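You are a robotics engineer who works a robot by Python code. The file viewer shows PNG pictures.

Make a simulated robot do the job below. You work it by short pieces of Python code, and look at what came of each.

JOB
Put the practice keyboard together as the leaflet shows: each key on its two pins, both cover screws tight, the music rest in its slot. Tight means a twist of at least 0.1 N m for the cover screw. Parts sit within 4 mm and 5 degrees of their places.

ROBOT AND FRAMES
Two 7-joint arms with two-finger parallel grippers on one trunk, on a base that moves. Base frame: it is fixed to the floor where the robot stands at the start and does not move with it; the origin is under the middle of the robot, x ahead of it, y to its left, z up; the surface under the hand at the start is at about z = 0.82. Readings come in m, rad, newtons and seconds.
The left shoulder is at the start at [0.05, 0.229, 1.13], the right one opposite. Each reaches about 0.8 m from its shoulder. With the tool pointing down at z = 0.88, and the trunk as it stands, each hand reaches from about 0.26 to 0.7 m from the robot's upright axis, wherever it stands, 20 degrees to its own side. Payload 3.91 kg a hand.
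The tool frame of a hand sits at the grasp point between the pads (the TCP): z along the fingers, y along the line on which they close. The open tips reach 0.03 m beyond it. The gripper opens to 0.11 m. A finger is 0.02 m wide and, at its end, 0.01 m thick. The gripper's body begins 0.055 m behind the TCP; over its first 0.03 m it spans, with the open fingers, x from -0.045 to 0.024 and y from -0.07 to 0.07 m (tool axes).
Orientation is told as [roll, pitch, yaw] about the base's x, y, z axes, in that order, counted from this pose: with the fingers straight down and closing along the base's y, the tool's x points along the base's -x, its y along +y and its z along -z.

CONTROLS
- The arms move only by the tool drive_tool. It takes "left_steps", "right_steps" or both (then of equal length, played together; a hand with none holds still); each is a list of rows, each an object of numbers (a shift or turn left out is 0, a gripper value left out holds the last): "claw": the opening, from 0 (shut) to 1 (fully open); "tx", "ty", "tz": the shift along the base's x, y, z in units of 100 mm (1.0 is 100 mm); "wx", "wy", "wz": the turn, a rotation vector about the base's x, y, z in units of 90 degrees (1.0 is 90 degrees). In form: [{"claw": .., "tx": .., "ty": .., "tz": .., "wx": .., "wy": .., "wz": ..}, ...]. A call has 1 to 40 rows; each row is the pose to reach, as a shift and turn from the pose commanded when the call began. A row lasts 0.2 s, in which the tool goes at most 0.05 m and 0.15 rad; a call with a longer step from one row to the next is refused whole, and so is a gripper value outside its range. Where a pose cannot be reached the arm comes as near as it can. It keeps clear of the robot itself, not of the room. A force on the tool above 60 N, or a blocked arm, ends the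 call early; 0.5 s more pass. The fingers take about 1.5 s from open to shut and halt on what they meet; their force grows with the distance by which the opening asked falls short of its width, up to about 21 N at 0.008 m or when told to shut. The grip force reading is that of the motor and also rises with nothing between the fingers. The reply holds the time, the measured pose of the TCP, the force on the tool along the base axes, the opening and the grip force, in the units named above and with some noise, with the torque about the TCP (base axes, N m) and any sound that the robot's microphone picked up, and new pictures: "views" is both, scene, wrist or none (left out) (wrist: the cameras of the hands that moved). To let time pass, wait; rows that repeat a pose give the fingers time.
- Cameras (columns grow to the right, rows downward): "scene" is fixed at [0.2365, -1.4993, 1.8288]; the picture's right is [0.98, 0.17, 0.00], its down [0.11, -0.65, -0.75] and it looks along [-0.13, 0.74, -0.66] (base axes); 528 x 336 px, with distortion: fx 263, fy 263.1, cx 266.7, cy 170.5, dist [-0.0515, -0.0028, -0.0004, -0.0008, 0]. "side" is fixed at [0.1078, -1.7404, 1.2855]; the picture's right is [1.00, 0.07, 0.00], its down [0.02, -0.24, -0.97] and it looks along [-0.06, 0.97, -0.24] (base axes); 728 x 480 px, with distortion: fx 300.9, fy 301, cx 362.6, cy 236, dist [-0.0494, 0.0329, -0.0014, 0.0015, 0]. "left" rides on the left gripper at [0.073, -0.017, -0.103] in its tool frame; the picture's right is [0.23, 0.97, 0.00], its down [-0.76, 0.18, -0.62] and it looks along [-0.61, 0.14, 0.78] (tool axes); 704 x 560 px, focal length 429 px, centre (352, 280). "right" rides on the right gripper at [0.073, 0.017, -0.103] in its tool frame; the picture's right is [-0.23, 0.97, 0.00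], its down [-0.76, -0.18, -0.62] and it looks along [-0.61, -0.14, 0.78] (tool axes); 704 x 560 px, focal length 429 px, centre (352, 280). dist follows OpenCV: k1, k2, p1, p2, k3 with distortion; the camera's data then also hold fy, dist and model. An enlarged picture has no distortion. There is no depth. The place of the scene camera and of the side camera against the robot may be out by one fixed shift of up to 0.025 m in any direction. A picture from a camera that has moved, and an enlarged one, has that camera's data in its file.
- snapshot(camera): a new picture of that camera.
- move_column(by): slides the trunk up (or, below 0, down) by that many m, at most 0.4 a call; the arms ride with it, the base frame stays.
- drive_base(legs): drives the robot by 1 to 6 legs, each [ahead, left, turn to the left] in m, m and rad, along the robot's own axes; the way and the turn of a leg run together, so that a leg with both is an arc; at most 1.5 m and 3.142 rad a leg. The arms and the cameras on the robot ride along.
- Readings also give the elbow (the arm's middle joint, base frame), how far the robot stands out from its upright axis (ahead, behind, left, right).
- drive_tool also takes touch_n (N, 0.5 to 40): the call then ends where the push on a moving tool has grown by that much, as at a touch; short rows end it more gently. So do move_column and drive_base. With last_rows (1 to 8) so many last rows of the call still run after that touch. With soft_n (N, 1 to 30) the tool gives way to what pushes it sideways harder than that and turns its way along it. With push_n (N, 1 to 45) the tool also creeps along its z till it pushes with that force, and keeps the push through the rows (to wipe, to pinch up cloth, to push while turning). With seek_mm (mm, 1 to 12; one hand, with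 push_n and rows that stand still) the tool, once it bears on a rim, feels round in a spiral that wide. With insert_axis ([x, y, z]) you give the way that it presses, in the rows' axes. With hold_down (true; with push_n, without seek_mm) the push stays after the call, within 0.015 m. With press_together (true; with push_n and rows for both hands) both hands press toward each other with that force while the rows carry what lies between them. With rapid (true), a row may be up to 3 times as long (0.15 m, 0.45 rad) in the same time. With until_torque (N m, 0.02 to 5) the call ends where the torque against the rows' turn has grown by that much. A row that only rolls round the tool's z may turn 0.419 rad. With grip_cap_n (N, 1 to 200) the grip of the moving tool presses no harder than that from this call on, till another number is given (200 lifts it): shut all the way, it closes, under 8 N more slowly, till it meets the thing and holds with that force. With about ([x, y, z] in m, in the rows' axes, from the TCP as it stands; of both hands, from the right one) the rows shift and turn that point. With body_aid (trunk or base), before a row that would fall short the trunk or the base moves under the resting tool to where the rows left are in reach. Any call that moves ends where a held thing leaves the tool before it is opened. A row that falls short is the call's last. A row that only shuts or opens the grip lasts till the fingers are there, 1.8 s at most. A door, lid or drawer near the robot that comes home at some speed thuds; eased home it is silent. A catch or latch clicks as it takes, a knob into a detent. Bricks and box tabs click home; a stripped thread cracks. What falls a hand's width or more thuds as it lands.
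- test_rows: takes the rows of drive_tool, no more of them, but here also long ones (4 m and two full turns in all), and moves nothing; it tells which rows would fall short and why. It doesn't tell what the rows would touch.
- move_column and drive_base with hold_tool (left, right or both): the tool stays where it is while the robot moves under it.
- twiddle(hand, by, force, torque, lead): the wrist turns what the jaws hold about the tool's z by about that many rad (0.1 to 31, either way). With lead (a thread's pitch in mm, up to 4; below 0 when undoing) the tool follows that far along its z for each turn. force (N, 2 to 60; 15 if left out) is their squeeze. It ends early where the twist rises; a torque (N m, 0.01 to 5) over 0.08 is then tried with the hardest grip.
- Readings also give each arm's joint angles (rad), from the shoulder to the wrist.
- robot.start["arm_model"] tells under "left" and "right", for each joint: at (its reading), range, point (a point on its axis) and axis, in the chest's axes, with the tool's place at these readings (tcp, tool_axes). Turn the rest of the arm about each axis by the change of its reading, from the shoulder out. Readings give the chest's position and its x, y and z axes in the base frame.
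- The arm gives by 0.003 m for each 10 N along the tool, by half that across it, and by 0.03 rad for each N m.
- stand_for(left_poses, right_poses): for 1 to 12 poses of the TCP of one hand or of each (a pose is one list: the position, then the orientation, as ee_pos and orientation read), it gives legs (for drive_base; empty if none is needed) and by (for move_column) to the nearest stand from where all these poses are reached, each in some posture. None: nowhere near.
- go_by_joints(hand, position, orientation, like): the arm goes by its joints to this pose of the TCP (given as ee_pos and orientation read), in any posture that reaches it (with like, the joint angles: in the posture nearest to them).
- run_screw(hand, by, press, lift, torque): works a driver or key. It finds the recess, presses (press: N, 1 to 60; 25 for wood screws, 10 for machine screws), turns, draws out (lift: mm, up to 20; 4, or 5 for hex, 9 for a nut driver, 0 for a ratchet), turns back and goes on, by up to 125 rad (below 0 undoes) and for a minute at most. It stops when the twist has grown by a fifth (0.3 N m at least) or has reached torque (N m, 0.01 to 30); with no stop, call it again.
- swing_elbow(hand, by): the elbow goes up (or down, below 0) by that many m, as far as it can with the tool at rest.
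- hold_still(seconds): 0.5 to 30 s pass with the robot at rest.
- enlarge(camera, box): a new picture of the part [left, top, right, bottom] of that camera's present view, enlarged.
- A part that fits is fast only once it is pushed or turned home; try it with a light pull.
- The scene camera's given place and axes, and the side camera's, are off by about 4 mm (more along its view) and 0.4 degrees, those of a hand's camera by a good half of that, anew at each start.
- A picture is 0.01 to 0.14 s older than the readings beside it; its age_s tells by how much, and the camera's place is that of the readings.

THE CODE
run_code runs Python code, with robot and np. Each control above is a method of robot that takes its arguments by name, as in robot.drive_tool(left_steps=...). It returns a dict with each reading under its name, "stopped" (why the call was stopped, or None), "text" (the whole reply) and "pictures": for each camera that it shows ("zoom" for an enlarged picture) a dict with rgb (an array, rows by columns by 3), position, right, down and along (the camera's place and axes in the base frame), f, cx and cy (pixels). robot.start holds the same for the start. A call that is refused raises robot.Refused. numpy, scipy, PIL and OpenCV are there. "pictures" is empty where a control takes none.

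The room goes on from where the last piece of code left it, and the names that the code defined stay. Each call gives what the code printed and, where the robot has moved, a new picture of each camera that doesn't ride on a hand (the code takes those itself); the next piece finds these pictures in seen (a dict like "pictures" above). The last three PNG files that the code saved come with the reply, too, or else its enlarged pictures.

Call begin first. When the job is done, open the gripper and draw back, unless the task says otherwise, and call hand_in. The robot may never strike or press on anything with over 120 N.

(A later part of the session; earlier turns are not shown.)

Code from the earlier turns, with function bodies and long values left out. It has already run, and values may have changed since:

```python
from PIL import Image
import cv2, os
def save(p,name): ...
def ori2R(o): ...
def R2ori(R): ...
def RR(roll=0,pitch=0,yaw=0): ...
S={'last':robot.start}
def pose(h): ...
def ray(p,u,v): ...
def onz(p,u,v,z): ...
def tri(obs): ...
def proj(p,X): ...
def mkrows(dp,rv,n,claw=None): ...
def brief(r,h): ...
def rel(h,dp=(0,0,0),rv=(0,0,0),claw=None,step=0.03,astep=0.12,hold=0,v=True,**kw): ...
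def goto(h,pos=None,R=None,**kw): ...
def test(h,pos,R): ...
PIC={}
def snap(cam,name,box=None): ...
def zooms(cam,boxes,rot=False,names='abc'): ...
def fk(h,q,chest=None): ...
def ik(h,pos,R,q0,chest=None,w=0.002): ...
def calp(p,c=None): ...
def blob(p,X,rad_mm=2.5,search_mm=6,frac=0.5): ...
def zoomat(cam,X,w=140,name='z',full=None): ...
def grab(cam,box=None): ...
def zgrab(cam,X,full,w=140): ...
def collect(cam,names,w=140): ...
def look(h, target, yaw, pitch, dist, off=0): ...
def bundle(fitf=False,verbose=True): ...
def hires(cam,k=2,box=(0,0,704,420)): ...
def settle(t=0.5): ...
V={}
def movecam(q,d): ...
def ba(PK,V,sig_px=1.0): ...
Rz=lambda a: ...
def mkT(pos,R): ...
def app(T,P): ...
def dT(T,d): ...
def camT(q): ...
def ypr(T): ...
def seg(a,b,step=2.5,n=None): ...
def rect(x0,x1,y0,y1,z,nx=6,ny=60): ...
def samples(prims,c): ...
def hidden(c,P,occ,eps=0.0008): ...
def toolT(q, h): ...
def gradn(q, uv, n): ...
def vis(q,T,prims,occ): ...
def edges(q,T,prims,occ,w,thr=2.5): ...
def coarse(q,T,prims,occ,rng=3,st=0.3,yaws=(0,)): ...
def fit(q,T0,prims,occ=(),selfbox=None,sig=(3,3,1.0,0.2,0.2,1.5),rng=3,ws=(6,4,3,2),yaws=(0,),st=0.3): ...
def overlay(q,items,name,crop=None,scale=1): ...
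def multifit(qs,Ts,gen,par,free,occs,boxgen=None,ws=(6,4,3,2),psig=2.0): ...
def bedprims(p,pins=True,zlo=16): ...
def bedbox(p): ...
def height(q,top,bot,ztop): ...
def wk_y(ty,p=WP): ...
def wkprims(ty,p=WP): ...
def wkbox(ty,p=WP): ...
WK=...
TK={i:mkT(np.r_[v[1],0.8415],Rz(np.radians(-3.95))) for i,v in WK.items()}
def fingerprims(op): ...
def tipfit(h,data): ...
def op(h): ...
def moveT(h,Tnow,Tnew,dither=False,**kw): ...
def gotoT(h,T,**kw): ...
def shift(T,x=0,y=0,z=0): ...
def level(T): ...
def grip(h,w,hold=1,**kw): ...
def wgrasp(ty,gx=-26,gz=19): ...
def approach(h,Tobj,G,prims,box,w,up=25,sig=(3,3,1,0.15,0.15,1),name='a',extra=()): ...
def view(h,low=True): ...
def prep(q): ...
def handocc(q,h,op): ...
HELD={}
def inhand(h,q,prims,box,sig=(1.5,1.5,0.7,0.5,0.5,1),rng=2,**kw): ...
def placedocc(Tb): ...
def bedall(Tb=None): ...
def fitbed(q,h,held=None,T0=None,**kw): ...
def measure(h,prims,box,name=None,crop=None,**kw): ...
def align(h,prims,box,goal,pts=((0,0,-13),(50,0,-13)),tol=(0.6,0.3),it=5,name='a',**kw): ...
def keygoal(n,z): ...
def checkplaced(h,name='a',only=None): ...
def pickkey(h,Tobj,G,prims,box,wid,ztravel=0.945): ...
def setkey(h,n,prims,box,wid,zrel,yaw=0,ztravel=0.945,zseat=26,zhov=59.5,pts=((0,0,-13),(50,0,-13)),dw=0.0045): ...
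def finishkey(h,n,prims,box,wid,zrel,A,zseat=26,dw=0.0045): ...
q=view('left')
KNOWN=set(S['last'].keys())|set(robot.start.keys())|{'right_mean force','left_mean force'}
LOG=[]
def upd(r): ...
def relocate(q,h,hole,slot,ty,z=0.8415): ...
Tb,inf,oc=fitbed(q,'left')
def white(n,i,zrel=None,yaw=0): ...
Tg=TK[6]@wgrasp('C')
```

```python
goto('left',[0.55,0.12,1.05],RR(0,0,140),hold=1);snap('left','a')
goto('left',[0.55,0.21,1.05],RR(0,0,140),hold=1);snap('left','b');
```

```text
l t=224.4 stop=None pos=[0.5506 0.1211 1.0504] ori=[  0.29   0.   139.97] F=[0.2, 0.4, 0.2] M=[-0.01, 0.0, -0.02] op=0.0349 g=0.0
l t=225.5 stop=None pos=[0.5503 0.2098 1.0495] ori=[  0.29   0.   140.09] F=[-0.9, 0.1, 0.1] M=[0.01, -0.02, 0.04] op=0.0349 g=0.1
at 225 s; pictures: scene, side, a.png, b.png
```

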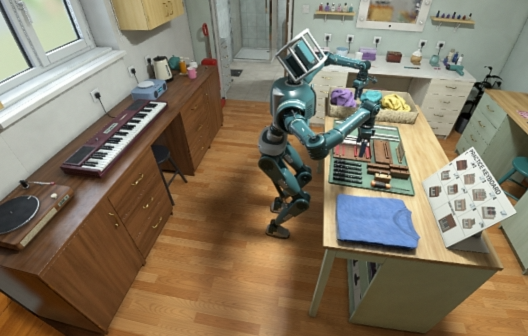

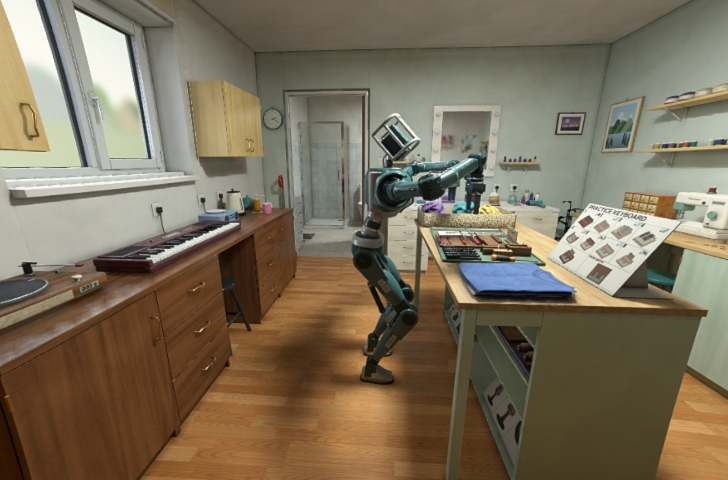

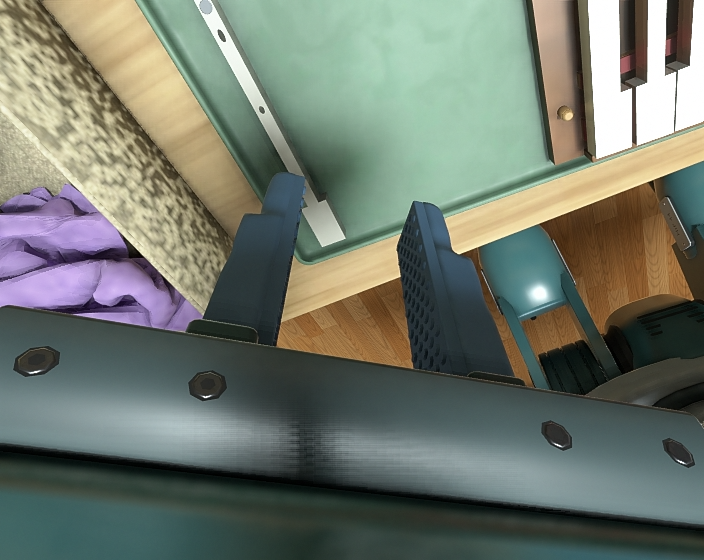

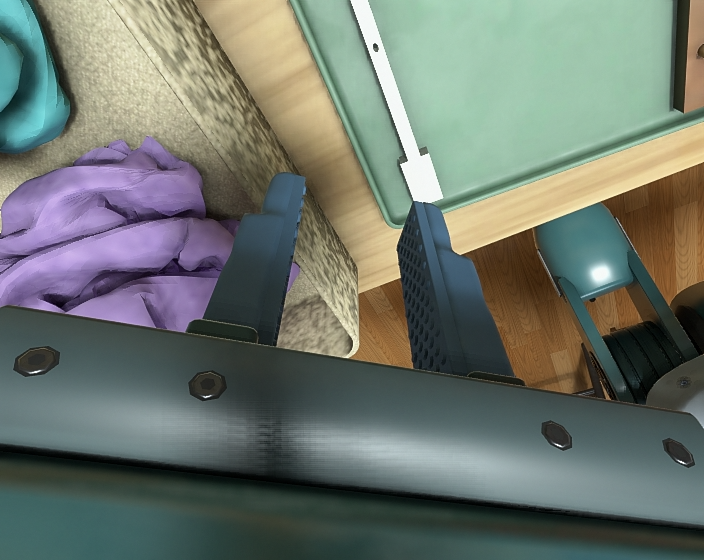

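```python
qa,qb=calp(PIC['a']),calp(PIC['b'])
for z in (0.88,0.90,0.92,0.94):
    print(z,[onz(qa,*uv,z)[:2] for uv in[(0,103),(200,305)]],[onz(qb,*uv,z)[:2] for uv in[(118,0),(245,195),(350,335)]])
print('bottom',[onz(qb,*uv,0.825)[:2] for uv in[(192,0),(355,265)]])
```

```text
0.88 [array([0.6441, 0.3161]), array([0.4575, 0.3156])] [array([0.6504, 0.2999]), array([0.5256, 0.3077]), array([0.3678, 0.306 ])]
0.9 [array([0.6421, 0.2995]), array([0.4692, 0.2991])] [array([0.648, 0.291]), array([0.5323, 0.2981]), array([0.3862, 0.2966])]
0.92 [array([0.6402, 0.2829]), array([0.4809, 0.2825])] [array([0.6455, 0.282 ]), array([0.5391, 0.2886]), array([0.4045, 0.2872])]
0.94 [array([0.6382, 0.2663]), array([0.4926, 0.2659])] [array([0.6431, 0.2731]), array([0.5459, 0.2791]), array([0.4229, 0.2779])]
bottom [array([0.6356, 0.2823]), array([0.3993, 0.2844])]
at 225 s; pictures: none, as the robot has not moved
```

```python
goto('left',[0.54,0.17,0.98],RR(0,0,176),v=False)
white('G',3);os.rename('c.png','g.png')
white('A',4);
```

```text
l t=229.2 stop=None pos=[0.5346 0.1892 0.8872] ori=[  0.     0.34 176.18] F=[-0.7, 0.5, 0.4] M=[0.04, 0.0, 0.02] op=0.0237 g=0.0
obj [560.03 188.96 841.5 ] rpy [-0.   -0.04 -4.02] {'n': 157, 'of': 158, 'med': 0.14, 'sd': array([0.21, 0.07, 0.48, 0.15, 0.14, 0.06])}
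l t=231.2 stop=None pos=[0.5351 0.1876 0.8602] ori=[ -0.4   -0.23 175.55] F=[1.2, 0.6, 0.4] M=[-0.02, -0.01, 0.03] op=0.0237 g=0.1
obj [559.64 189.7  841.76] rpy [-0.    0.   -4.03] {'n': 138, 'of': 141, 'med': 0.05, 'sd': array([0.25, 0.08, 0.59, 0.15, 0.15, 0.06])}
tool in obj [-26.01  -0.46  18.12] rpy [ 0.24  0.15 -0.42] want [-26.    0.   19.5]
l t=232.9 stop=None pos=[0.5352 0.1876 0.8603] ori=[ -0.4   -0.23 175.55] F=[1.8, 0.6, -0.1] M=[-0.02, 0.0, 0.02] op=0.0084 g=21.4
held [-25.91   0.03  18.19] rpy [0.22 0.18 0.34] 88 89 op 0.0084
zrel 37.20782128610956
0 err [[-1.32, -0.13, 1.69], [-1.32, 0.05, 1.61]] rot [0.2  0.09 0.21] fit 88 89 351 375 sd [0.04 0.03 0.08] bed [ 550.2 -110.8  842. ]
1 err [[0.57, 0.24, 0.56], [0.56, 0.03, 0.9]] rot [ 0.31 -0.39 -0.24] fit 88 89 355 384 sd [0.04 0.03 0.07] bed [ 549.3 -110.7  842.6]
l t=245.9 stop=None pos=[ 0.5219 -0.1228  0.9059] ori=[ -0.46   0.29 176.18] F=[-0.1, -0.5, -0.6] M=[-0.03, 0.01, 0.01] op=0.0084 g=20.6
engaged [-0.43 -0.19 45.27] rpy [ 0.31 -0.39 -0.24] [0.05, 0.67, -0.28]
l t=248.8 stop=None pos=[ 0.5233 -0.1227  0.897 ] ori=[ -0.46   0.29 176.18] F=[-0.5, 0.5, -0.6] M=[-0.02, 0.01, -0.03] op=0.0084 g=21.4
[0.18, 0.09, -0.4]
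bed [ 549.29 -112.16  842.59] rpy [-0.22 -0.06 -3.95] 382 411
C [-0.11  0.63  0.58] rpy [ 0.23  0.16 -0.77] 158 167
D [-0.56  0.03  0.64] rpy [ 0.38  0.16 -0.02] 146 154
E [0. 0. 0.] rpy [0. 0. 0.] 81 94
F [0.03 0.12 0.55] rpy [ 0.08  0.17 -0.14] 111 136
G [-0.54 -0.08  0.81] rpy [-0.2   0.11 -0.23] 185 195
l t=256.4 stop=None pos=[0.7402 0.034  0.8866] ori=[  0.11   0.17 176.18] F=[-0.2, -0.2, 0.1] M=[0.03, -0.01, 0.01] op=0.0234 g=0.1
obj [766.13  35.52 841.95] rpy [-0.   -0.01 -4.01] {'n': 154, 'of': 157, 'med': 0.13, 'sd': array([0.2 , 0.07, 0.47, 0.15, 0.14, 0.06])}
l t=258.5 stop=None pos=[0.7404 0.0348 0.8604] ori=[ -0.34   0.11 176.24] F=[-0.3, 0.2, 0.3] M=[0.01, 0.04, 0.01] op=0.0234 g=0.2
obj [766.64  33.01 841.64] rpy [-0.   -0.   -4.02] {'n': 131, 'of': 143, 'med': 0.07, 'sd': array([0.25, 0.09, 0.61, 0.15, 0.15, 0.06])}
tool in obj [-26.8    0.13  18.62] rpy [ 0.3  -0.09  0.14] want [-26.    0.   19.5]
l t=260.2 stop=None pos=[0.7406 0.0349 0.8609] ori=[ -0.29  -0.29 176.24] F=[0.6, 0.2, 0.9] M=[-0.04, -0.07, -0.02] op=0.0088 g=20.6
held [-26.6   -0.03  18.69] rpy [ 0.29 -0.05  0.36] 92 95 op 0.0088
zrel 36.7092822424288
0 err [[-0.21, 1.02, 2.3], [-0.21, 0.78, 2.32]] rot [ 0.23 -0.03 -0.28] fit 91 94 288 318 sd [0.05 0.04 0.1 ] bed [ 548.6 -110.   842.1]
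1 err [[0.13, 0.8, 0.3], [0.13, 1.0, 0.41]] rot [-0.26 -0.13  0.23] fit 91 94 281 317 sd [0.05 0.04 0.1 ] bed [ 549.3 -111.1  842.6]
2 err [[0.27, -0.46, -0.04], [0.27, -0.27, 0.08]] rot [-0.27 -0.14  0.21] fit 91 95 284 313 sd [0.05 0.04 0.1 ] bed [ 549.6 -112.1  843.3]
3 err [[0.08, 0.22, -0.3], [0.08, -0.04, -0.2]] rot [-0.26 -0.11 -0.3 ] fit 91 94 275 312 sd [0.05 0.04 0.1 ] bed [ 548.6 -110.5  842.4]
l t=275.3 stop=None pos=[ 0.5207 -0.1463  0.9085] ori=[  0.11   0.06 176.13] F=[0.2, 0.4, -0.1] M=[0.01, -0.02, -0.01] op=0.0088 g=21.1
engaged [ 0.01  0.06 46.34] rpy [-0.29 -0.1  -0.31] [0.08, -0.14, -0.07]
l t=278.4 stop=None pos=[ 0.52   -0.146   0.8978] ori=[  0.11   0.06 176.24] F=[-0.4, 0.6, 0.3] M=[-0.01, 0.05, -0.02] op=0.0088 g=21.2
[0.15, 0.61, -0.07]
bed [ 549.1  -111.13  841.81] rpy [-0.15  0.01 -4.02] 362 384
C [-0.09  0.68  0.61] rpy [ 0.2   0.16 -0.76] 153 159
D [-0.56  0.1   0.63] rpy [0.51 0.21 0.04] 159 171
E [-0.51  0.05  0.05] rpy [-0.24  0.27 -0.04] 109 150
F [0.01 0.17 0.56] rpy [ 0.31  0.17 -0.13] 104 109
G [-0.58 -0.05  0.6 ] rpy [ 0.03  0.2  -0.2 ] 105 112
A [-0.7  -0.16  0.8 ] rpy [-0.18  0.12 -0.27] 183 193
at 283 s; pictures: scene, side, g.png, c.png
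```

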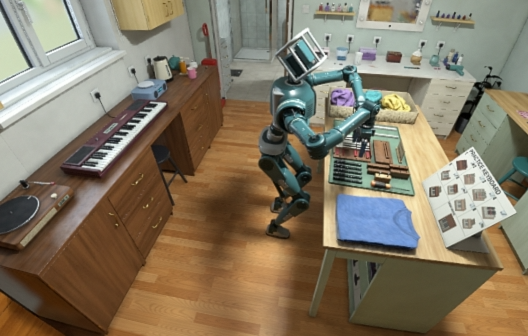

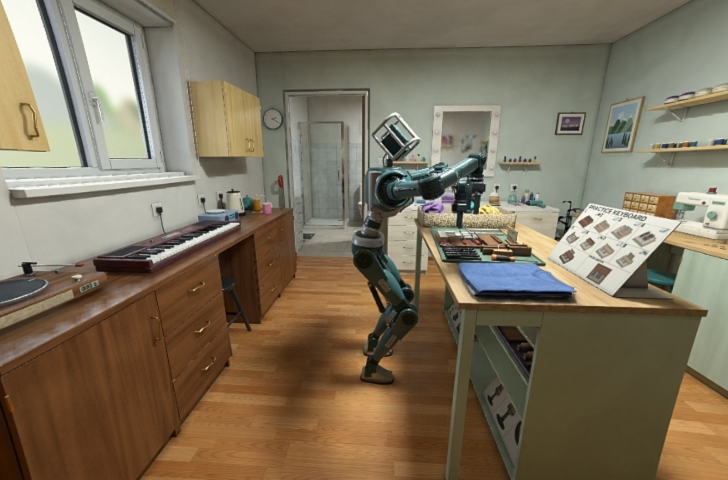

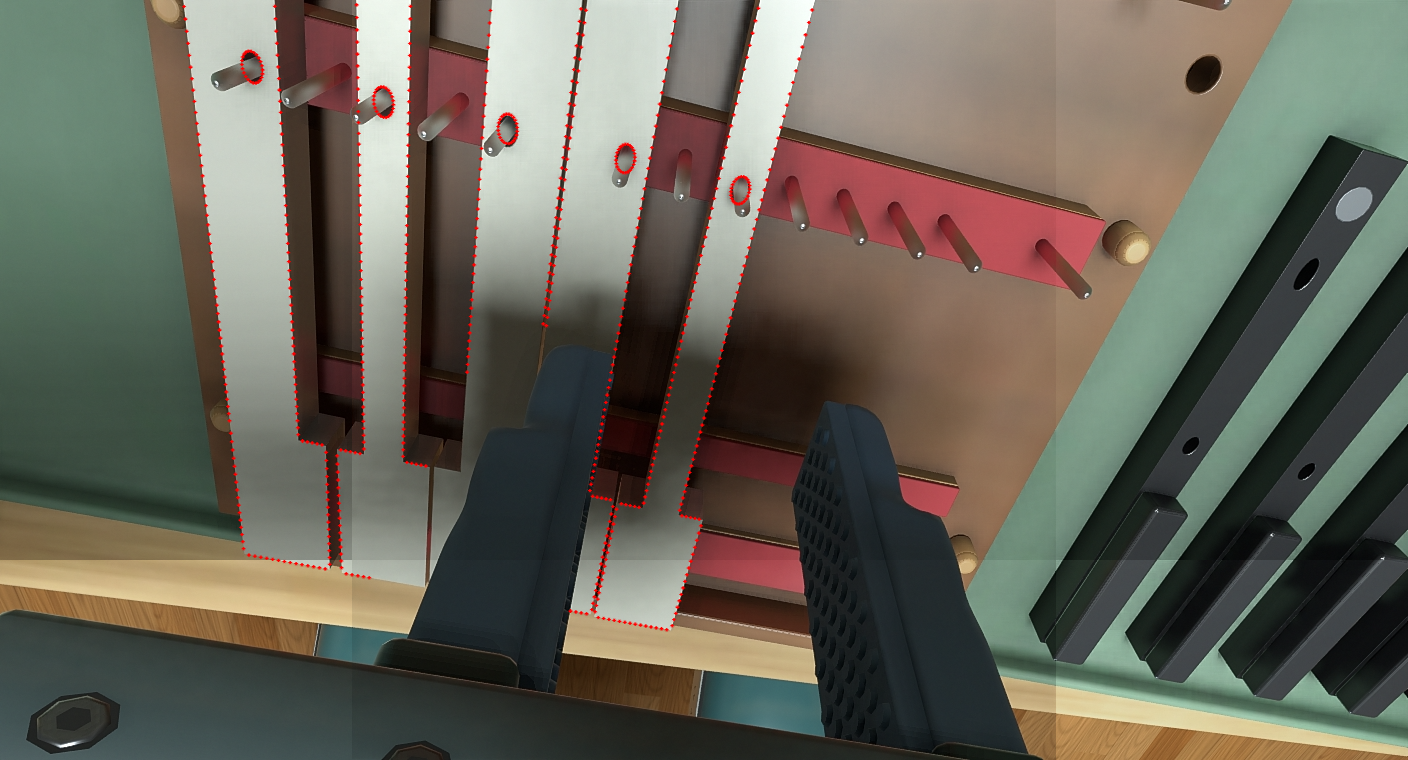

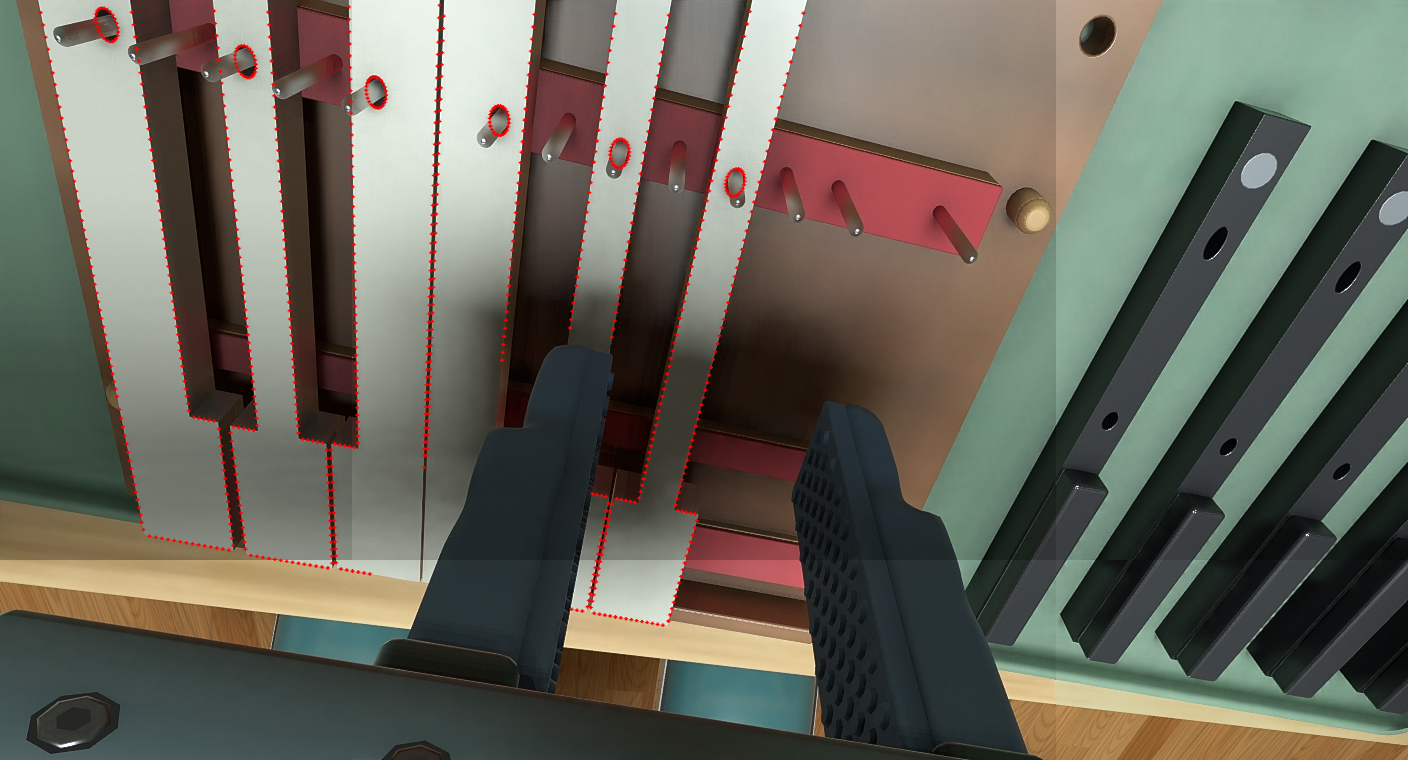

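```python
white('B',5);
white('C2',7);
```

```text
l t=286.5 stop=None pos=[0.7436 0.0789 0.8851] ori=[ -0.4   -0.06 176.13] F=[-0.3, -0.1, 0.0] M=[0.03, 0.0, 0.03] op=0.0306 g=0.1
obj [769.73  81.82 840.97] rpy [ 0.01  0.02 -4.02] {'n': 138, 'of': 163, 'med': 0.22, 'sd': array([0.24, 0.07, 0.45, 0.15, 0.14, 0.06])}
l t=288.5 stop=None pos=[0.7461 0.0785 0.8603] ori=[  0.     0.23 176.13] F=[-0.2, -0.2, 0.8] M=[0.01, 0.02, -0.01] op=0.0306 g=0.0
obj [768.39  82.3  841.06] rpy [ 0.01  0.   -4.07] {'n': 116, 'of': 142, 'med': 0.19, 'sd': array([0.22, 0.08, 0.46, 0.15, 0.15, 0.06])}
tool in obj [-25.63  -2.81  19.58] rpy [-0.22 -0.14  0.1 ] want [-26.    -3.25  19.5 ]
l t=290.2 stop=None pos=[0.7462 0.0787 0.8606] ori=[  0.     0.23 176.13] F=[0.8, -0.2, 0.5] M=[0.01, 0.0, 0.02] op=0.0151 g=21.3
held [-25.54  -2.81  19.74] rpy [-0.26 -0.17  0.18] 90 99 op 0.0151
zrel 35.65741578756417
0 err [[-0.65, 1.22, 0.37], [-0.65, 1.12, 0.32]] rot [ 0.3   0.06 -0.11] fit 92 99 222 242 sd [0.06 0.04 0.14] bed [ 549.1 -111.7  842.8]
1 err [[-0.06, -0.6, -0.44], [-0.06, -0.71, -0.51]] rot [ 0.29  0.07 -0.12] fit 92 99 214 236 sd [0.07 0.05 0.16] bed [ 548.4 -110.7  840.9]
2 err [[0.45, -0.06, 0.04], [0.45, -0.17, -0.03]] rot [ 0.28  0.08 -0.12] fit 92 99 216 238 sd [0.07 0.05 0.15] bed [ 548.3 -110.7  840.9]
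l t=304.8 stop=None pos=[ 0.5206 -0.173   0.9088] ori=[  0.17   0.17 176.13] F=[0.1, 0.3, -1.0] M=[-0.02, 0.01, -0.01] op=0.0151 g=21.0
engaged [ 0.78  0.11 45.12] rpy [ 0.3   0.03 -0.19] [-0.04, 0.14, -0.44]
l t=307.9 stop=None pos=[ 0.5222 -0.1723  0.899 ] ori=[  0.17   0.17 176.13] F=[-0.4, 0.0, -0.1] M=[0.04, 0.0, 0.04] op=0.0151 g=21.4
[-0.01, -0.18, -0.23]
bed [ 549.21 -111.07  843.18] rpy [-0.11  0.05 -4.03] 285 318
C [-0.13  0.73  0.48] rpy [-0.    0.13 -0.73] 84 84
D [-0.58  0.15  0.6 ] rpy [0.49 0.12 0.05] 160 167
E [-0.46  0.12  0.15] rpy [-0.35  0.2  -0.02] 151 167
F [-0.04  0.25  0.53] rpy [ 0.2   0.13 -0.09] 146 155
G [-0.6   0.04  0.58] rpy [ 0.26  0.15 -0.19] 105 110
A [-0.73 -0.12  0.63] rpy [ 0.05  0.19 -0.21] 104 108
B [0.39 0.23 0.06] rpy [ 0.1   0.36 -0.04] 166 189
l t=316.5 stop=None pos=[0.7495 0.1772 0.8861] ori=[  0.17   0.17 176.01] F=[-0.8, 0.8, -0.2] M=[0.0, 0.0, 0.0] op=0.036 g=0.1
obj [776.14 175.14 841.08] rpy [ 0.    0.01 -3.96] {'n': 141, 'of': 162, 'med': 0.14, 'sd': array([0.21, 0.07, 0.43, 0.15, 0.15, 0.05])}
l t=318.6 stop=None pos=[0.7516 0.175  0.8601] ori=[  0.06   0.23 175.55] F=[-0.1, 0.3, 0.8] M=[0.0, -0.02, 0.0] op=0.036 g=0.1
obj [774.89 175.72 840.57] rpy [ 0.01  0.   -3.9 ] {'n': 122, 'of': 142, 'med': 0.18, 'sd': array([0.19, 0.06, 0.34, 0.15, 0.15, 0.06])}
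tool in obj [-25.42   0.39  19.02] rpy [-0.19 -0.09 -0.43] want [-26.    0.   19.5]
l t=320.3 stop=None pos=[0.7518 0.1753 0.8602] ori=[  0.17  -0.4  175.55] F=[-1.0, -0.2, 0.3] M=[-0.02, -0.06, 0.0] op=0.0213 g=21.1
held [-24.91   0.39  19.04] rpy [-0.2  -0.03  0.19] 92 99 op 0.0213
zrel 36.36040855321745
0 err [[-1.35, 1.34, 0.37], [-1.35, 1.45, 0.32]] rot [0.02 0.06 0.13] fit 90 99 151 171 sd [0.09 0.06 0.22] bed [ 549.1 -109.5  842.9]
1 err [[1.4, -0.11, 0.19], [1.4, -0.02, 0.17]] rot [-0.04  0.03  0.1 ] fit 91 99 159 172 sd [0.09 0.06 0.21] bed [ 549.5 -110.9  842.1]
2 err [[-0.55, -0.84, -0.18], [-0.55, -1.17, -0.2]] rot [-0.03  0.03 -0.39] fit 91 99 152 165 sd [0.09 0.06 0.21] bed [ 549.6 -110.6  843.4]
3 err [[0.13, 0.51, -0.13], [0.13, 0.58, -0.26]] rot [-0.04  0.15  0.08] fit 91 99 146 159 sd [0.1  0.06 0.24] bed [ 550.  -111.7  841. ]
4 err [[-0.02, 0.43, -0.41], [-0.02, 0.49, -0.56]] rot [-0.04  0.17  0.07] fit 91 99 147 158 sd [0.1  0.06 0.23] bed [ 550.1 -111.6  841. ]
5 err [[-0.16, 0.32, 0.28], [-0.16, 0.38, 0.14]] rot [-0.04  0.16  0.07] fit 90 99 148 158 sd [0.1  0.06 0.23] bed [ 550.  -111.6  841. ]
l t=339.4 stop=None pos=[ 0.5206 -0.1932  0.9078] ori=[  0.23  -0.06 176.36] F=[0.4, 0.0, 0.3] M=[-0.02, 0.01, -0.03] op=0.0213 g=20.8
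engaged [ 0.18  0.12 45.15] rpy [0.01 0.09 0.09] [0.2, -0.06, -0.16]
l t=342.3 stop=None pos=[ 0.5192 -0.1932  0.8986] ori=[  0.23  -0.06 176.36] F=[0.7, -0.9, -0.5] M=[0.01, 0.02, 0.03] op=0.0213 g=21.4
[-0.09, -0.22, -0.82]
bed [ 549.79 -111.04  842.2 ] rpy [-0.06  0.03 -3.91] 199 217
C [-0.47 -0.2   0.03] rpy [-0.01  0.18  0.16] 24 28
D [-0.5   0.16  0.55] rpy [0.34 0.19 0.04] 117 118
E [-0.45  0.14  0.24] rpy [-0.23  0.15 -0.05] 153 163
F [-0.02  0.28  0.53] rpy [ 0.1   0.15 -0.1 ] 156 167
G [-0.64  0.07  0.37] rpy [ 0.11  0.25 -0.19] 122 155
A [-0.77 -0.07  0.58] rpy [ 0.23  0.15 -0.26] 96 101
B [0.39 0.28 0.02] rpy [-0.03  0.36 -0.04] 123 131
C2 [0.35 0.06 0.02] rpy [0.02 0.42 0.02] 145 184
at 347 s; pictures: scene, side, c.png
```

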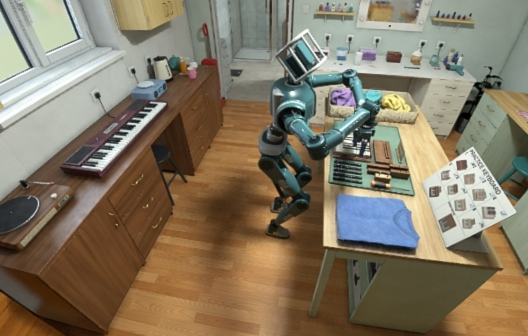

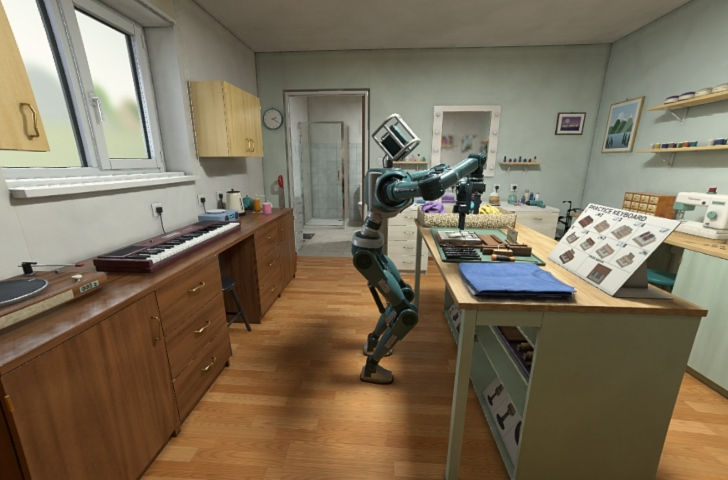

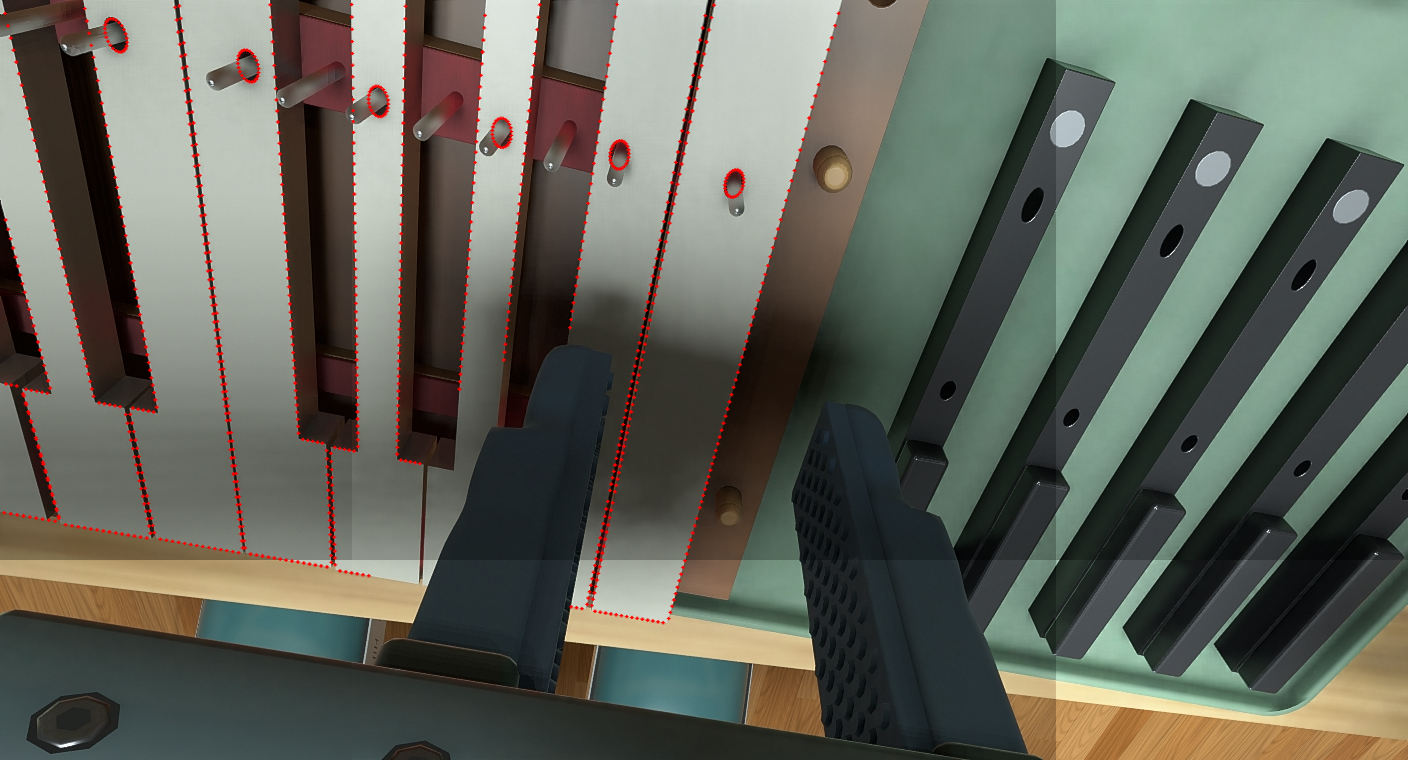

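```python
q0=np.array(S['last']['left_joint angles']);print(q0)
for cy in (-0.1,-0.2,-0.28):
    print('chest y',cy)
    for P in [(0.48,-0.40,0.88),(0.48,-0.40,0.95),(0.70,-0.33,0.88),(0.70,-0.33,0.97),(0.52,-0.03,0.88),(0.52,-0.19,0.95),(0.72,-0.12,0.9)]:
        qq,e,m=ik('left',np.array(P),RR(0,0,176),q0,chest=[0.11,cy,1.132],w=0.0005);print('  ',P,qq.round(2),round(e,4),round(m,2))
q=view('left');V['b0']=q
for uv in [(948,391),(1032,204),(1071,417),(1171,241),(1189,443),(1303,274),(1302,468)]: print(onz(q,*uv,0.8415))
```

```text
[ 1.82  -0.042 -1.819  1.459 -1.286  1.344  1.372]
chest y -0.1
   (0.48, -0.4, 0.88) [ 1.36 -0.4  -1.57  1.11 -1.8   1.33  1.44] 0.0672 0.0
   (0.48, -0.4, 0.95) [ 1.58 -0.4  -1.57  1.13 -1.58  1.35  1.46] 0.0666 0.0
   (0.7, -0.33, 0.88) [ 1.43 -0.4  -1.57  0.54 -1.7   1.21  0.88] 0.0848 0.0
   (0.7, -0.33, 0.97) [ 1.61 -0.4  -1.57  0.55 -1.56  1.32  0.88] 0.0828 0.0
   (0.52, -0.03, 0.88) [ 1.77  0.42 -2.01  1.85 -1.48  1.18  1.3 ] 0.0 0.56
   (0.52, -0.19, 0.95) [ 1.82 -0.04 -1.83  1.46 -1.29  1.34  1.36] 0.0 0.36
   (0.72, -0.12, 0.9) [ 1.51 -0.36 -1.82  0.13 -1.35  1.48  0.41] 0.0024 0.05
chest y -0.2
   (0.48, -0.4, 0.88) [ 1.59 -0.4  -1.82  1.11 -1.44  1.35  1.43] 0.0 0.0
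   (0.48, -0.4, 0.95) [ 1.79 -0.39 -1.79  1.14 -1.26  1.39  1.41] 0.0 0.01
   (0.7, -0.33, 0.88) [ 1.45 -0.4  -1.57  0.36 -1.66  1.37  0.69] 0.0324 0.0
   (0.7, -0.33, 0.97) [ 1.62 -0.4  -1.57  0.36 -1.54  1.5   0.69] 0.0307 0.0
   (0.52, -0.03, 0.88) [ 1.81  0.72 -2.07  1.97 -1.53  1.19  1.12] 0.0 0.49
   (0.52, -0.19, 0.95) [ 1.86  0.27 -1.87  1.75 -1.33  1.31  1.33] 0.0 0.67
   (0.72, -0.12, 0.9) [ 1.61  0.1  -1.88  0.76 -1.32  1.39  0.56] 0.0 0.5
chest y -0.28
   (0.48, -0.4, 0.88) [ 1.71 -0.15 -1.91  1.48 -1.39  1.23  1.5 ] 0.0 0.25
   (0.48, -0.4, 0.95) [ 1.83 -0.12 -1.81  1.5  -1.29  1.33  1.48] 0.0 0.28
   (0.7, -0.33, 0.88) [ 1.49 -0.39 -1.87  0.18 -1.32  1.45  0.5 ] 0.0001 0.01
   (0.7, -0.33, 0.97) [ 1.67 -0.33 -1.82  0.32 -1.28  1.57  0.56] 0.0 0.07
   (0.52, -0.03, 0.88) [ 1.83  0.96 -2.1   1.99 -1.56  1.23  0.91] 0.0 0.47
   (0.52, -0.19, 0.95) [ 1.89  0.52 -1.91  1.9  -1.37  1.32  1.24] 0.0 0.61
   (0.72, -0.12, 0.9) [ 1.64  0.3  -1.9   0.91 -1.33  1.37  0.5 ] 0.0 0.64
[ 0.4941 -0.2627  0.8415]
[ 0.5444 -0.2659  0.8415]
[ 0.4919 -0.2994  0.8415]
[ 0.5416 -0.3029  0.8415]
[ 0.4893 -0.3364  0.8415]
[ 0.5393 -0.3396  0.8415]
[ 0.4867 -0.3734  0.8415]
at 347 s; pictures: 957_zoom.png, 958_zoom.png, 959_zoom.png
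```

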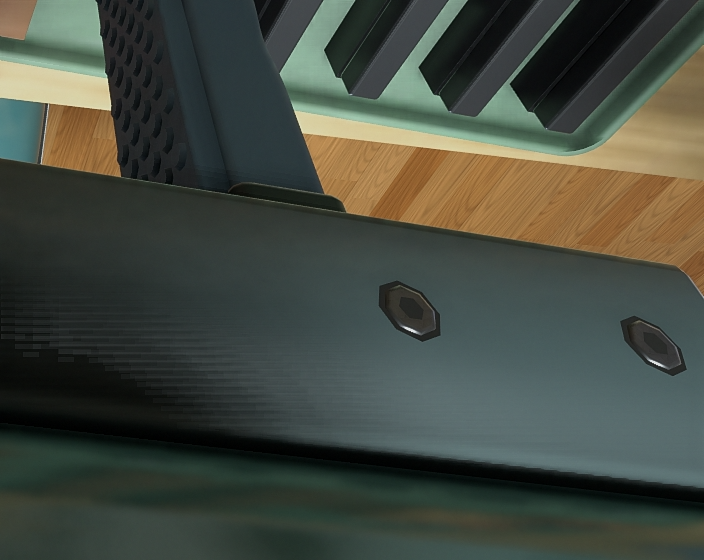

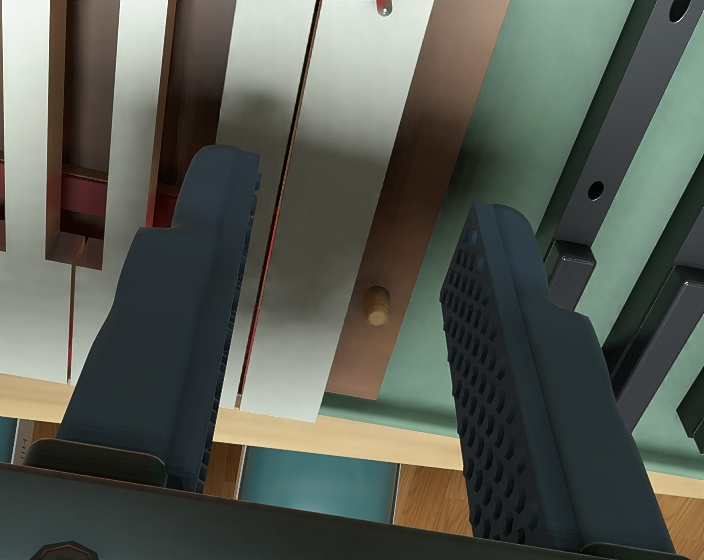

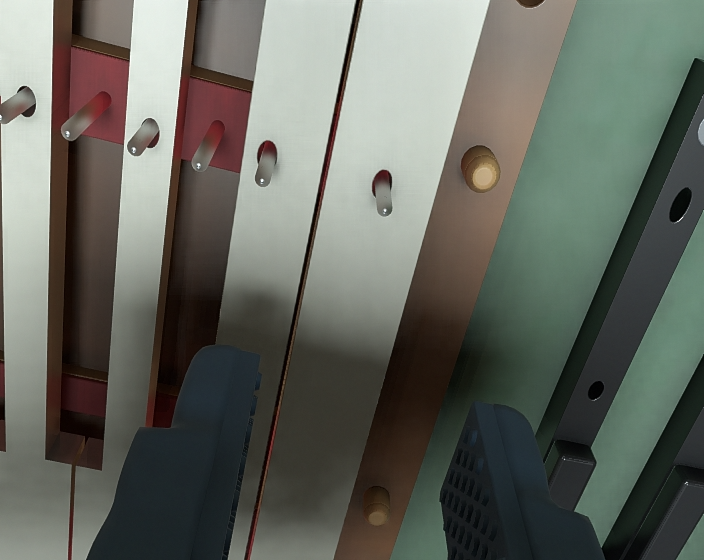

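```python
goto('left',[0.52,-0.08,1.0],hold=1,claw=1.0)
r=upd(robot.drive_base(legs=[[0.0,-0.23,0.0]]));print(r['robot x, y, heading'],r['chest position'],r['left_ee_pos'],r['right_ee_pos'],r['stopped'])
for nm,(tg,yaw,pitch,dist) in dict(b1=([0.50,-0.33,0.84],168,5,0.25),b2=([0.49,-0.33,0.84],80,-10,0.25)).items():
    P,R=look('left',tg,yaw,pitch,dist)
    t=test('left',P,R);print(P,t[:150]);assert t.startswith('every')
    goto('left',P,R,hold=2);settle()
    V[nm]=view('left'); save(V[nm],nm+'.png')
```

```text
l t=348.2 stop=None pos=[ 0.5207 -0.0784  0.9997] ori=[  0.52   0.23 176.36] F=[-0.4, -1.2, -0.5] M=[-0.01, 0.0, 0.02] op=0.1101 g=0.2
[0.1106, -0.332, 0.002] [0.1115, -0.33, 1.1316] [0.5215, -0.3074, 0.9999] [0.5006, -0.6493, 1.0805] None
[ 0.5079 -0.328   0.9698] every row is in reach
l t=351.7 stop=None pos=[ 0.5078 -0.3291  0.9701] ori=[ -0.06   4.98 167.99] F=[0.0, 0.0, -0.6] M=[0.0, 0.04, 0.01] op=0.1101 g=0.0
[ 0.4865 -0.3707  0.9635] every row is in reach
l t=355.3 stop=None pos=[ 0.4865 -0.3698  0.9615] ori=[ -0.23 -10.14  80.1 ] F=[-0.4, 0.3, 0.7] M=[-0.03, 0.0, -0.02] op=0.1101 g=0.0
at 356 s; pictures: scene, side, b1.png, b2.png
```

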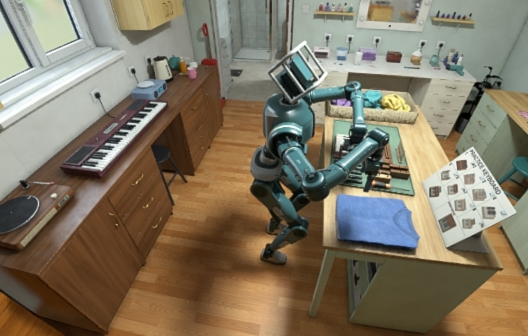

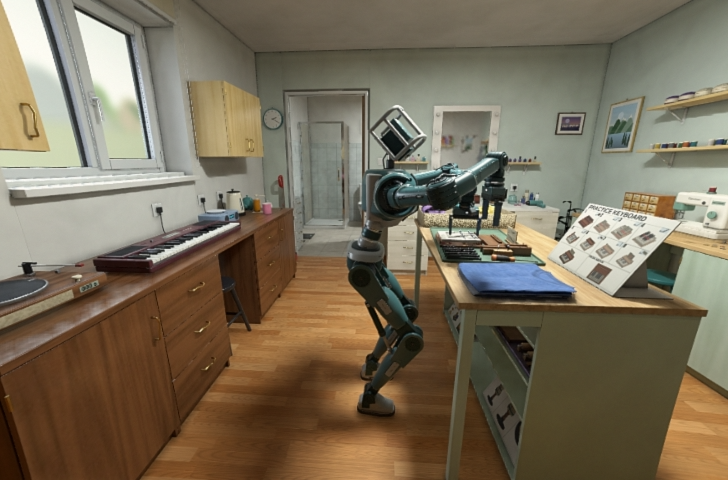

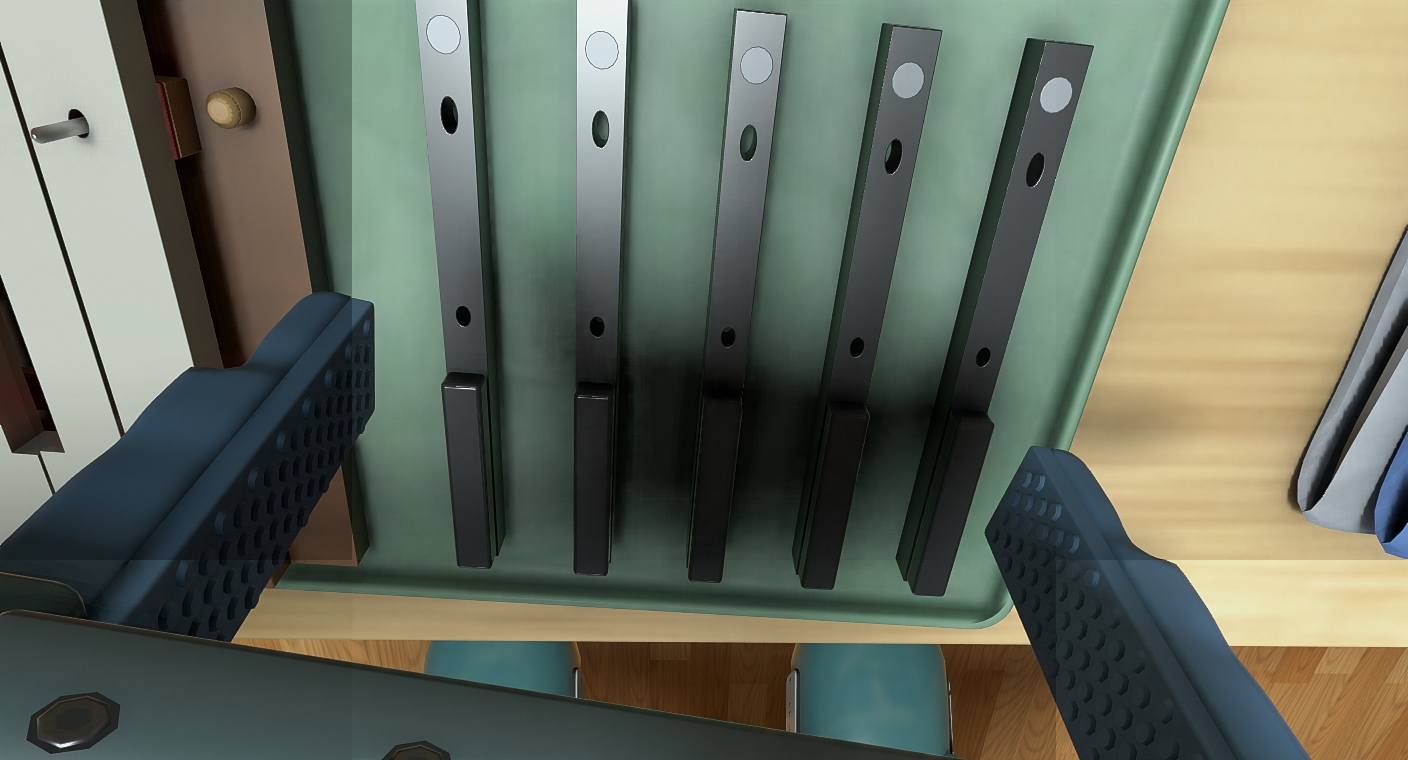

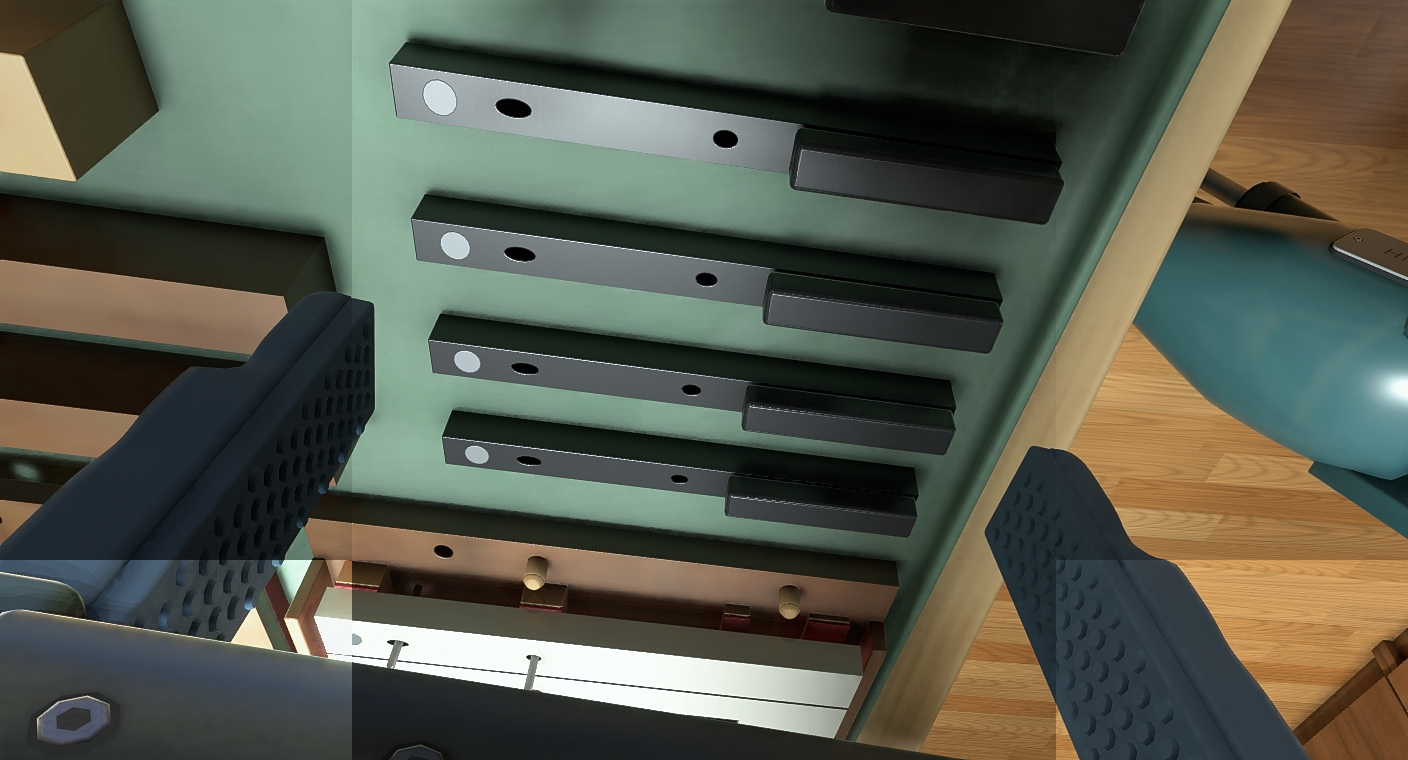

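```python
qa,qb=V['b1'],V['b2']
# key index 3 (second from right in b1, top in b2)
pts=dict(hole=((857,347),(725,139)),slot=((893,156),(513,108)),lead=((908,80),(440,97)),rearR=((942,30),(389,64)),rearL=((891,25),(396,116)),topBR=((868,409),(798,149)),topBL=((832,407),(793,188)),topFR=((834,589),(1062,183)),topFL=((802,586),(1048,223)))
X={k:tri([(qa,*a),(qb,*b)]) for k,(a,b) in pts.items()}
h=X['hole'][0];a=np.arctan2(*(X['lead'][0]-h)[[1,0]]);print(h,np.degrees(a))
for k in X: print(k,(Rz(a).T@(X[k][0]-h)*1000).round(1),np.round(X[k][1][0]*1000,2))
print(height(qb,(389,64),(406,42),h[2]),(Rz(a).T@(onz(qb,1061,163,h[2])-h)*1000))
for uv in [(463,316),(597,326),(728,337),(857,347),(983,356)]: print(onz(qa,*uv,0.8415))
im=qb['rgb'][100:260,760:1100].astype(float);Image.fromarray(cv2.resize((255*(im/255)**0.5).astype(np.uint8),None,fx=3,fy=3,interpolation=cv2.INTER_CUBIC)).save('a.png')
```

```text
[ 0.488  -0.3736  0.8436] -4.073669498674651
hole [0. 0. 0.] 0.12
slot [49.8  0.1 -0.2] 0.2
lead [66.6 -0.  -0.2] 0.19
rearR [77.4 -5.6  0.1] 0.16
rearL [77.5  6.2 -0.9] 0.42
topBR [-15.7  -4.2   8.7] 0.8
topBL [-16.6   5.7   6.7] 0.71
topFR [-77.6  -5.3   9.8] 0.09
topFL [-78.9   5.    7.9] 0.44
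(np.float64(-14.2), np.float64(0.3)) [-79.53  -5.76   0.  ]
[ 0.495  -0.2631  0.8415]
[ 0.4925 -0.3001  0.8415]
[ 0.4897 -0.337   0.8415]
[ 0.4871 -0.374   0.8415]
[ 0.4848 -0.4109  0.8415]
at 356 s; pictures: a.png
```

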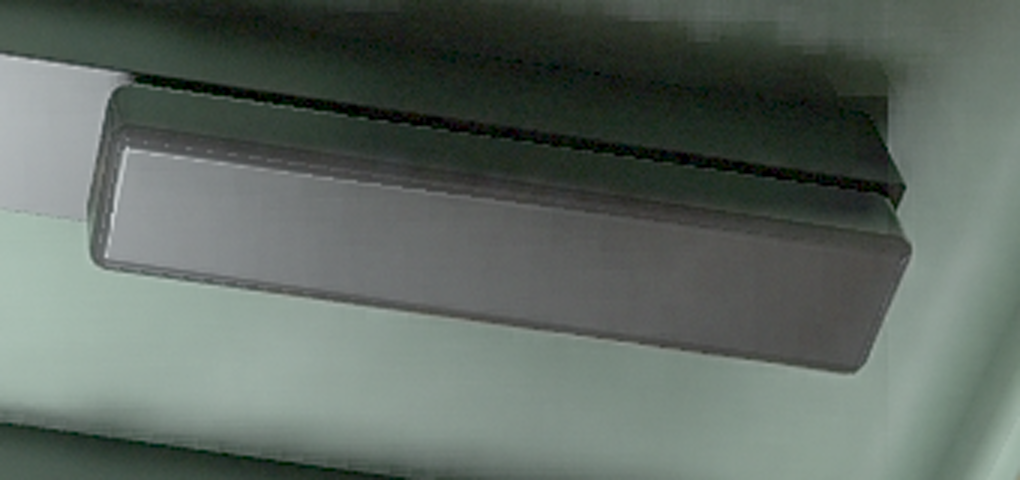

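```python
KB=dict(xf=-80,xr=78,w=6,t=13,c0=-79,c1=-16,cw=5.3,ch=9,ha=2.68,hb=1.85,sa=3.87,sb=1.86,xl=67,rl=4.0)
def bkprims(p=None,cap=False):
    p=p or KB;w=p['w'];pr=[]
    for s in(1,-1):
        pr+=[('seg',(p['c1']+2,s*w,0),(p['xr'],s*w,0),70),('seg',(p['xf'],s*w,-p['t']),(p['xr'],s*w,-p['t']),60)]
        if cap: pr+=[('seg',(p['c0']+2,s*p['cw'],p['ch']-0.5),(p['c1']-2,s*p['cw'],p['ch']-0.5),20)]
    pr+=[('seg',(p['xr'],-w,0),(p['xr'],w,0),10),('ell',(0,0,0),p['ha'],p['hb'],32),('ell',(50,0,0),p['sa'],p['sb'],24),('ell',(p['xl'],0,0),p['rl'],p['rl'],16)]
    if cap: pr+=[('seg',(p['c0'],-4,p['ch']-0.5),(p['c0'],4,p['ch']-0.5),6),('seg',(p['c1'],-4,p['ch']-0.5),(p['c1'],4,p['ch']-0.5),6)]
    return pr
def bkbox(p=None):
    p=p or KB;return [((p['xf'],-p['w'],-p['t']),(p['xr'],p['w'],0)),((p['c0'],-p['cw'],0),(p['c1'],p['cw'],p['ch']))]
TBK={i:mkT(np.r_[xy,0.8415],Rz(np.radians(-4))) for i,xy in enumerate([[0.495,-0.2631],[0.4925,-0.3001],[0.4897,-0.337],[0.4871,-0.374],[0.4848,-0.4109]])}
qs=[V['b0'],V['b1'],V['b2']];occs=[handocc(V['b0'],'left',0.035),handocc(qa,'left',0.11),handocc(qb,'left',0.11)]
for i in (1,2):
    Ts=[]
    for q,oc in zip(qs,occs):
        T,inf=fit(q,TBK[i],bkprims(),oc,bkbox(),sig=(3,3,1.5,0.15,0.15,1));Ts.append(T);print(ypr(T),inf)
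    p2,Ts=multifit(qs,Ts,lambda p:bkprims(p,True),KB,['xr','w','t','c0','c1','cw','ch','ha','hb','sa','sb','rl'],occs,bkbox,ws=(5,3,2))
overlay(qs[2],[(Ts[2],bkprims(p2,True),[(Ts[2],bkbox(p2))],(255,0,0))],'a',crop=(380,170,1040,380),scale=2)
```

```text
[ 491.85 -299.42  841.69] rpy [ 0.06 -0.   -3.94] {'n': 262, 'of': 268, 'med': 0.14, 'sd': array([0.13, 0.3 , 0.5 , 0.15, 0.15, 0.13])}
[ 492.23 -300.02  841.02] rpy [-0.02  0.01 -3.93] {'n': 185, 'of': 270, 'med': 0.48, 'sd': array([0.2 , 0.08, 0.78, 0.15, 0.15, 0.08])}
[ 493.03 -299.6   842.87] rpy [-0.03  0.01 -4.01] {'n': 282, 'of': 282, 'med': 0.22, 'sd': array([0.16, 0.46, 0.61, 0.15, 0.15, 0.14])}
{'xr': (78.01, 0.16), 'w': (5.96, 0.03), 't': (13.53, 0.14), 'c0': (-78.59, 0.34), 'c1': (-16.72, 0.27), 'cw': (5.3, 0.1), 'ch': (10.12, 0.2), 'ha': (2.71, 0.12), 'hb': (1.89, 0.12), 'sa': (3.91, 0.14), 'sb': (1.92, 0.13), 'rl': (3.88, 0.1)} med 0.1716988843486087
[ 489.34 -336.18  841.87] rpy [ 0.05 -0.01 -3.99] {'n': 278, 'of': 282, 'med': 0.23, 'sd': array([0.14, 0.41, 0.52, 0.15, 0.15, 0.14])}
[ 489.37 -337.14  840.4 ] rpy [ 0.03  0.02 -3.93] {'n': 245, 'of': 282, 'med': 0.56, 'sd': array([0.11, 0.08, 0.64, 0.14, 0.15, 0.09])}
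[ 490.48 -336.49  842.81] rpy [-0.06  0.01 -3.97] {'n': 277, 'of': 282, 'med': 0.28, 'sd': array([0.14, 0.33, 0.56, 0.15, 0.15, 0.11])}
{'xr': (77.96, 0.13), 'w': (5.93, 0.03), 't': (13.63, 0.13), 'c0': (-78.66, 0.29), 'c1': (-15.17, 0.23), 'cw': (5.25, 0.08), 'ch': (10.13, 0.16), 'ha': (2.74, 0.12), 'hb': (1.9, 0.11), 'sa': (3.9, 0.14), 'sb': (1.95, 0.13), 'rl': (3.79, 0.1)} med 0.18255741282844315
at 356 s; pictures: a.png
```

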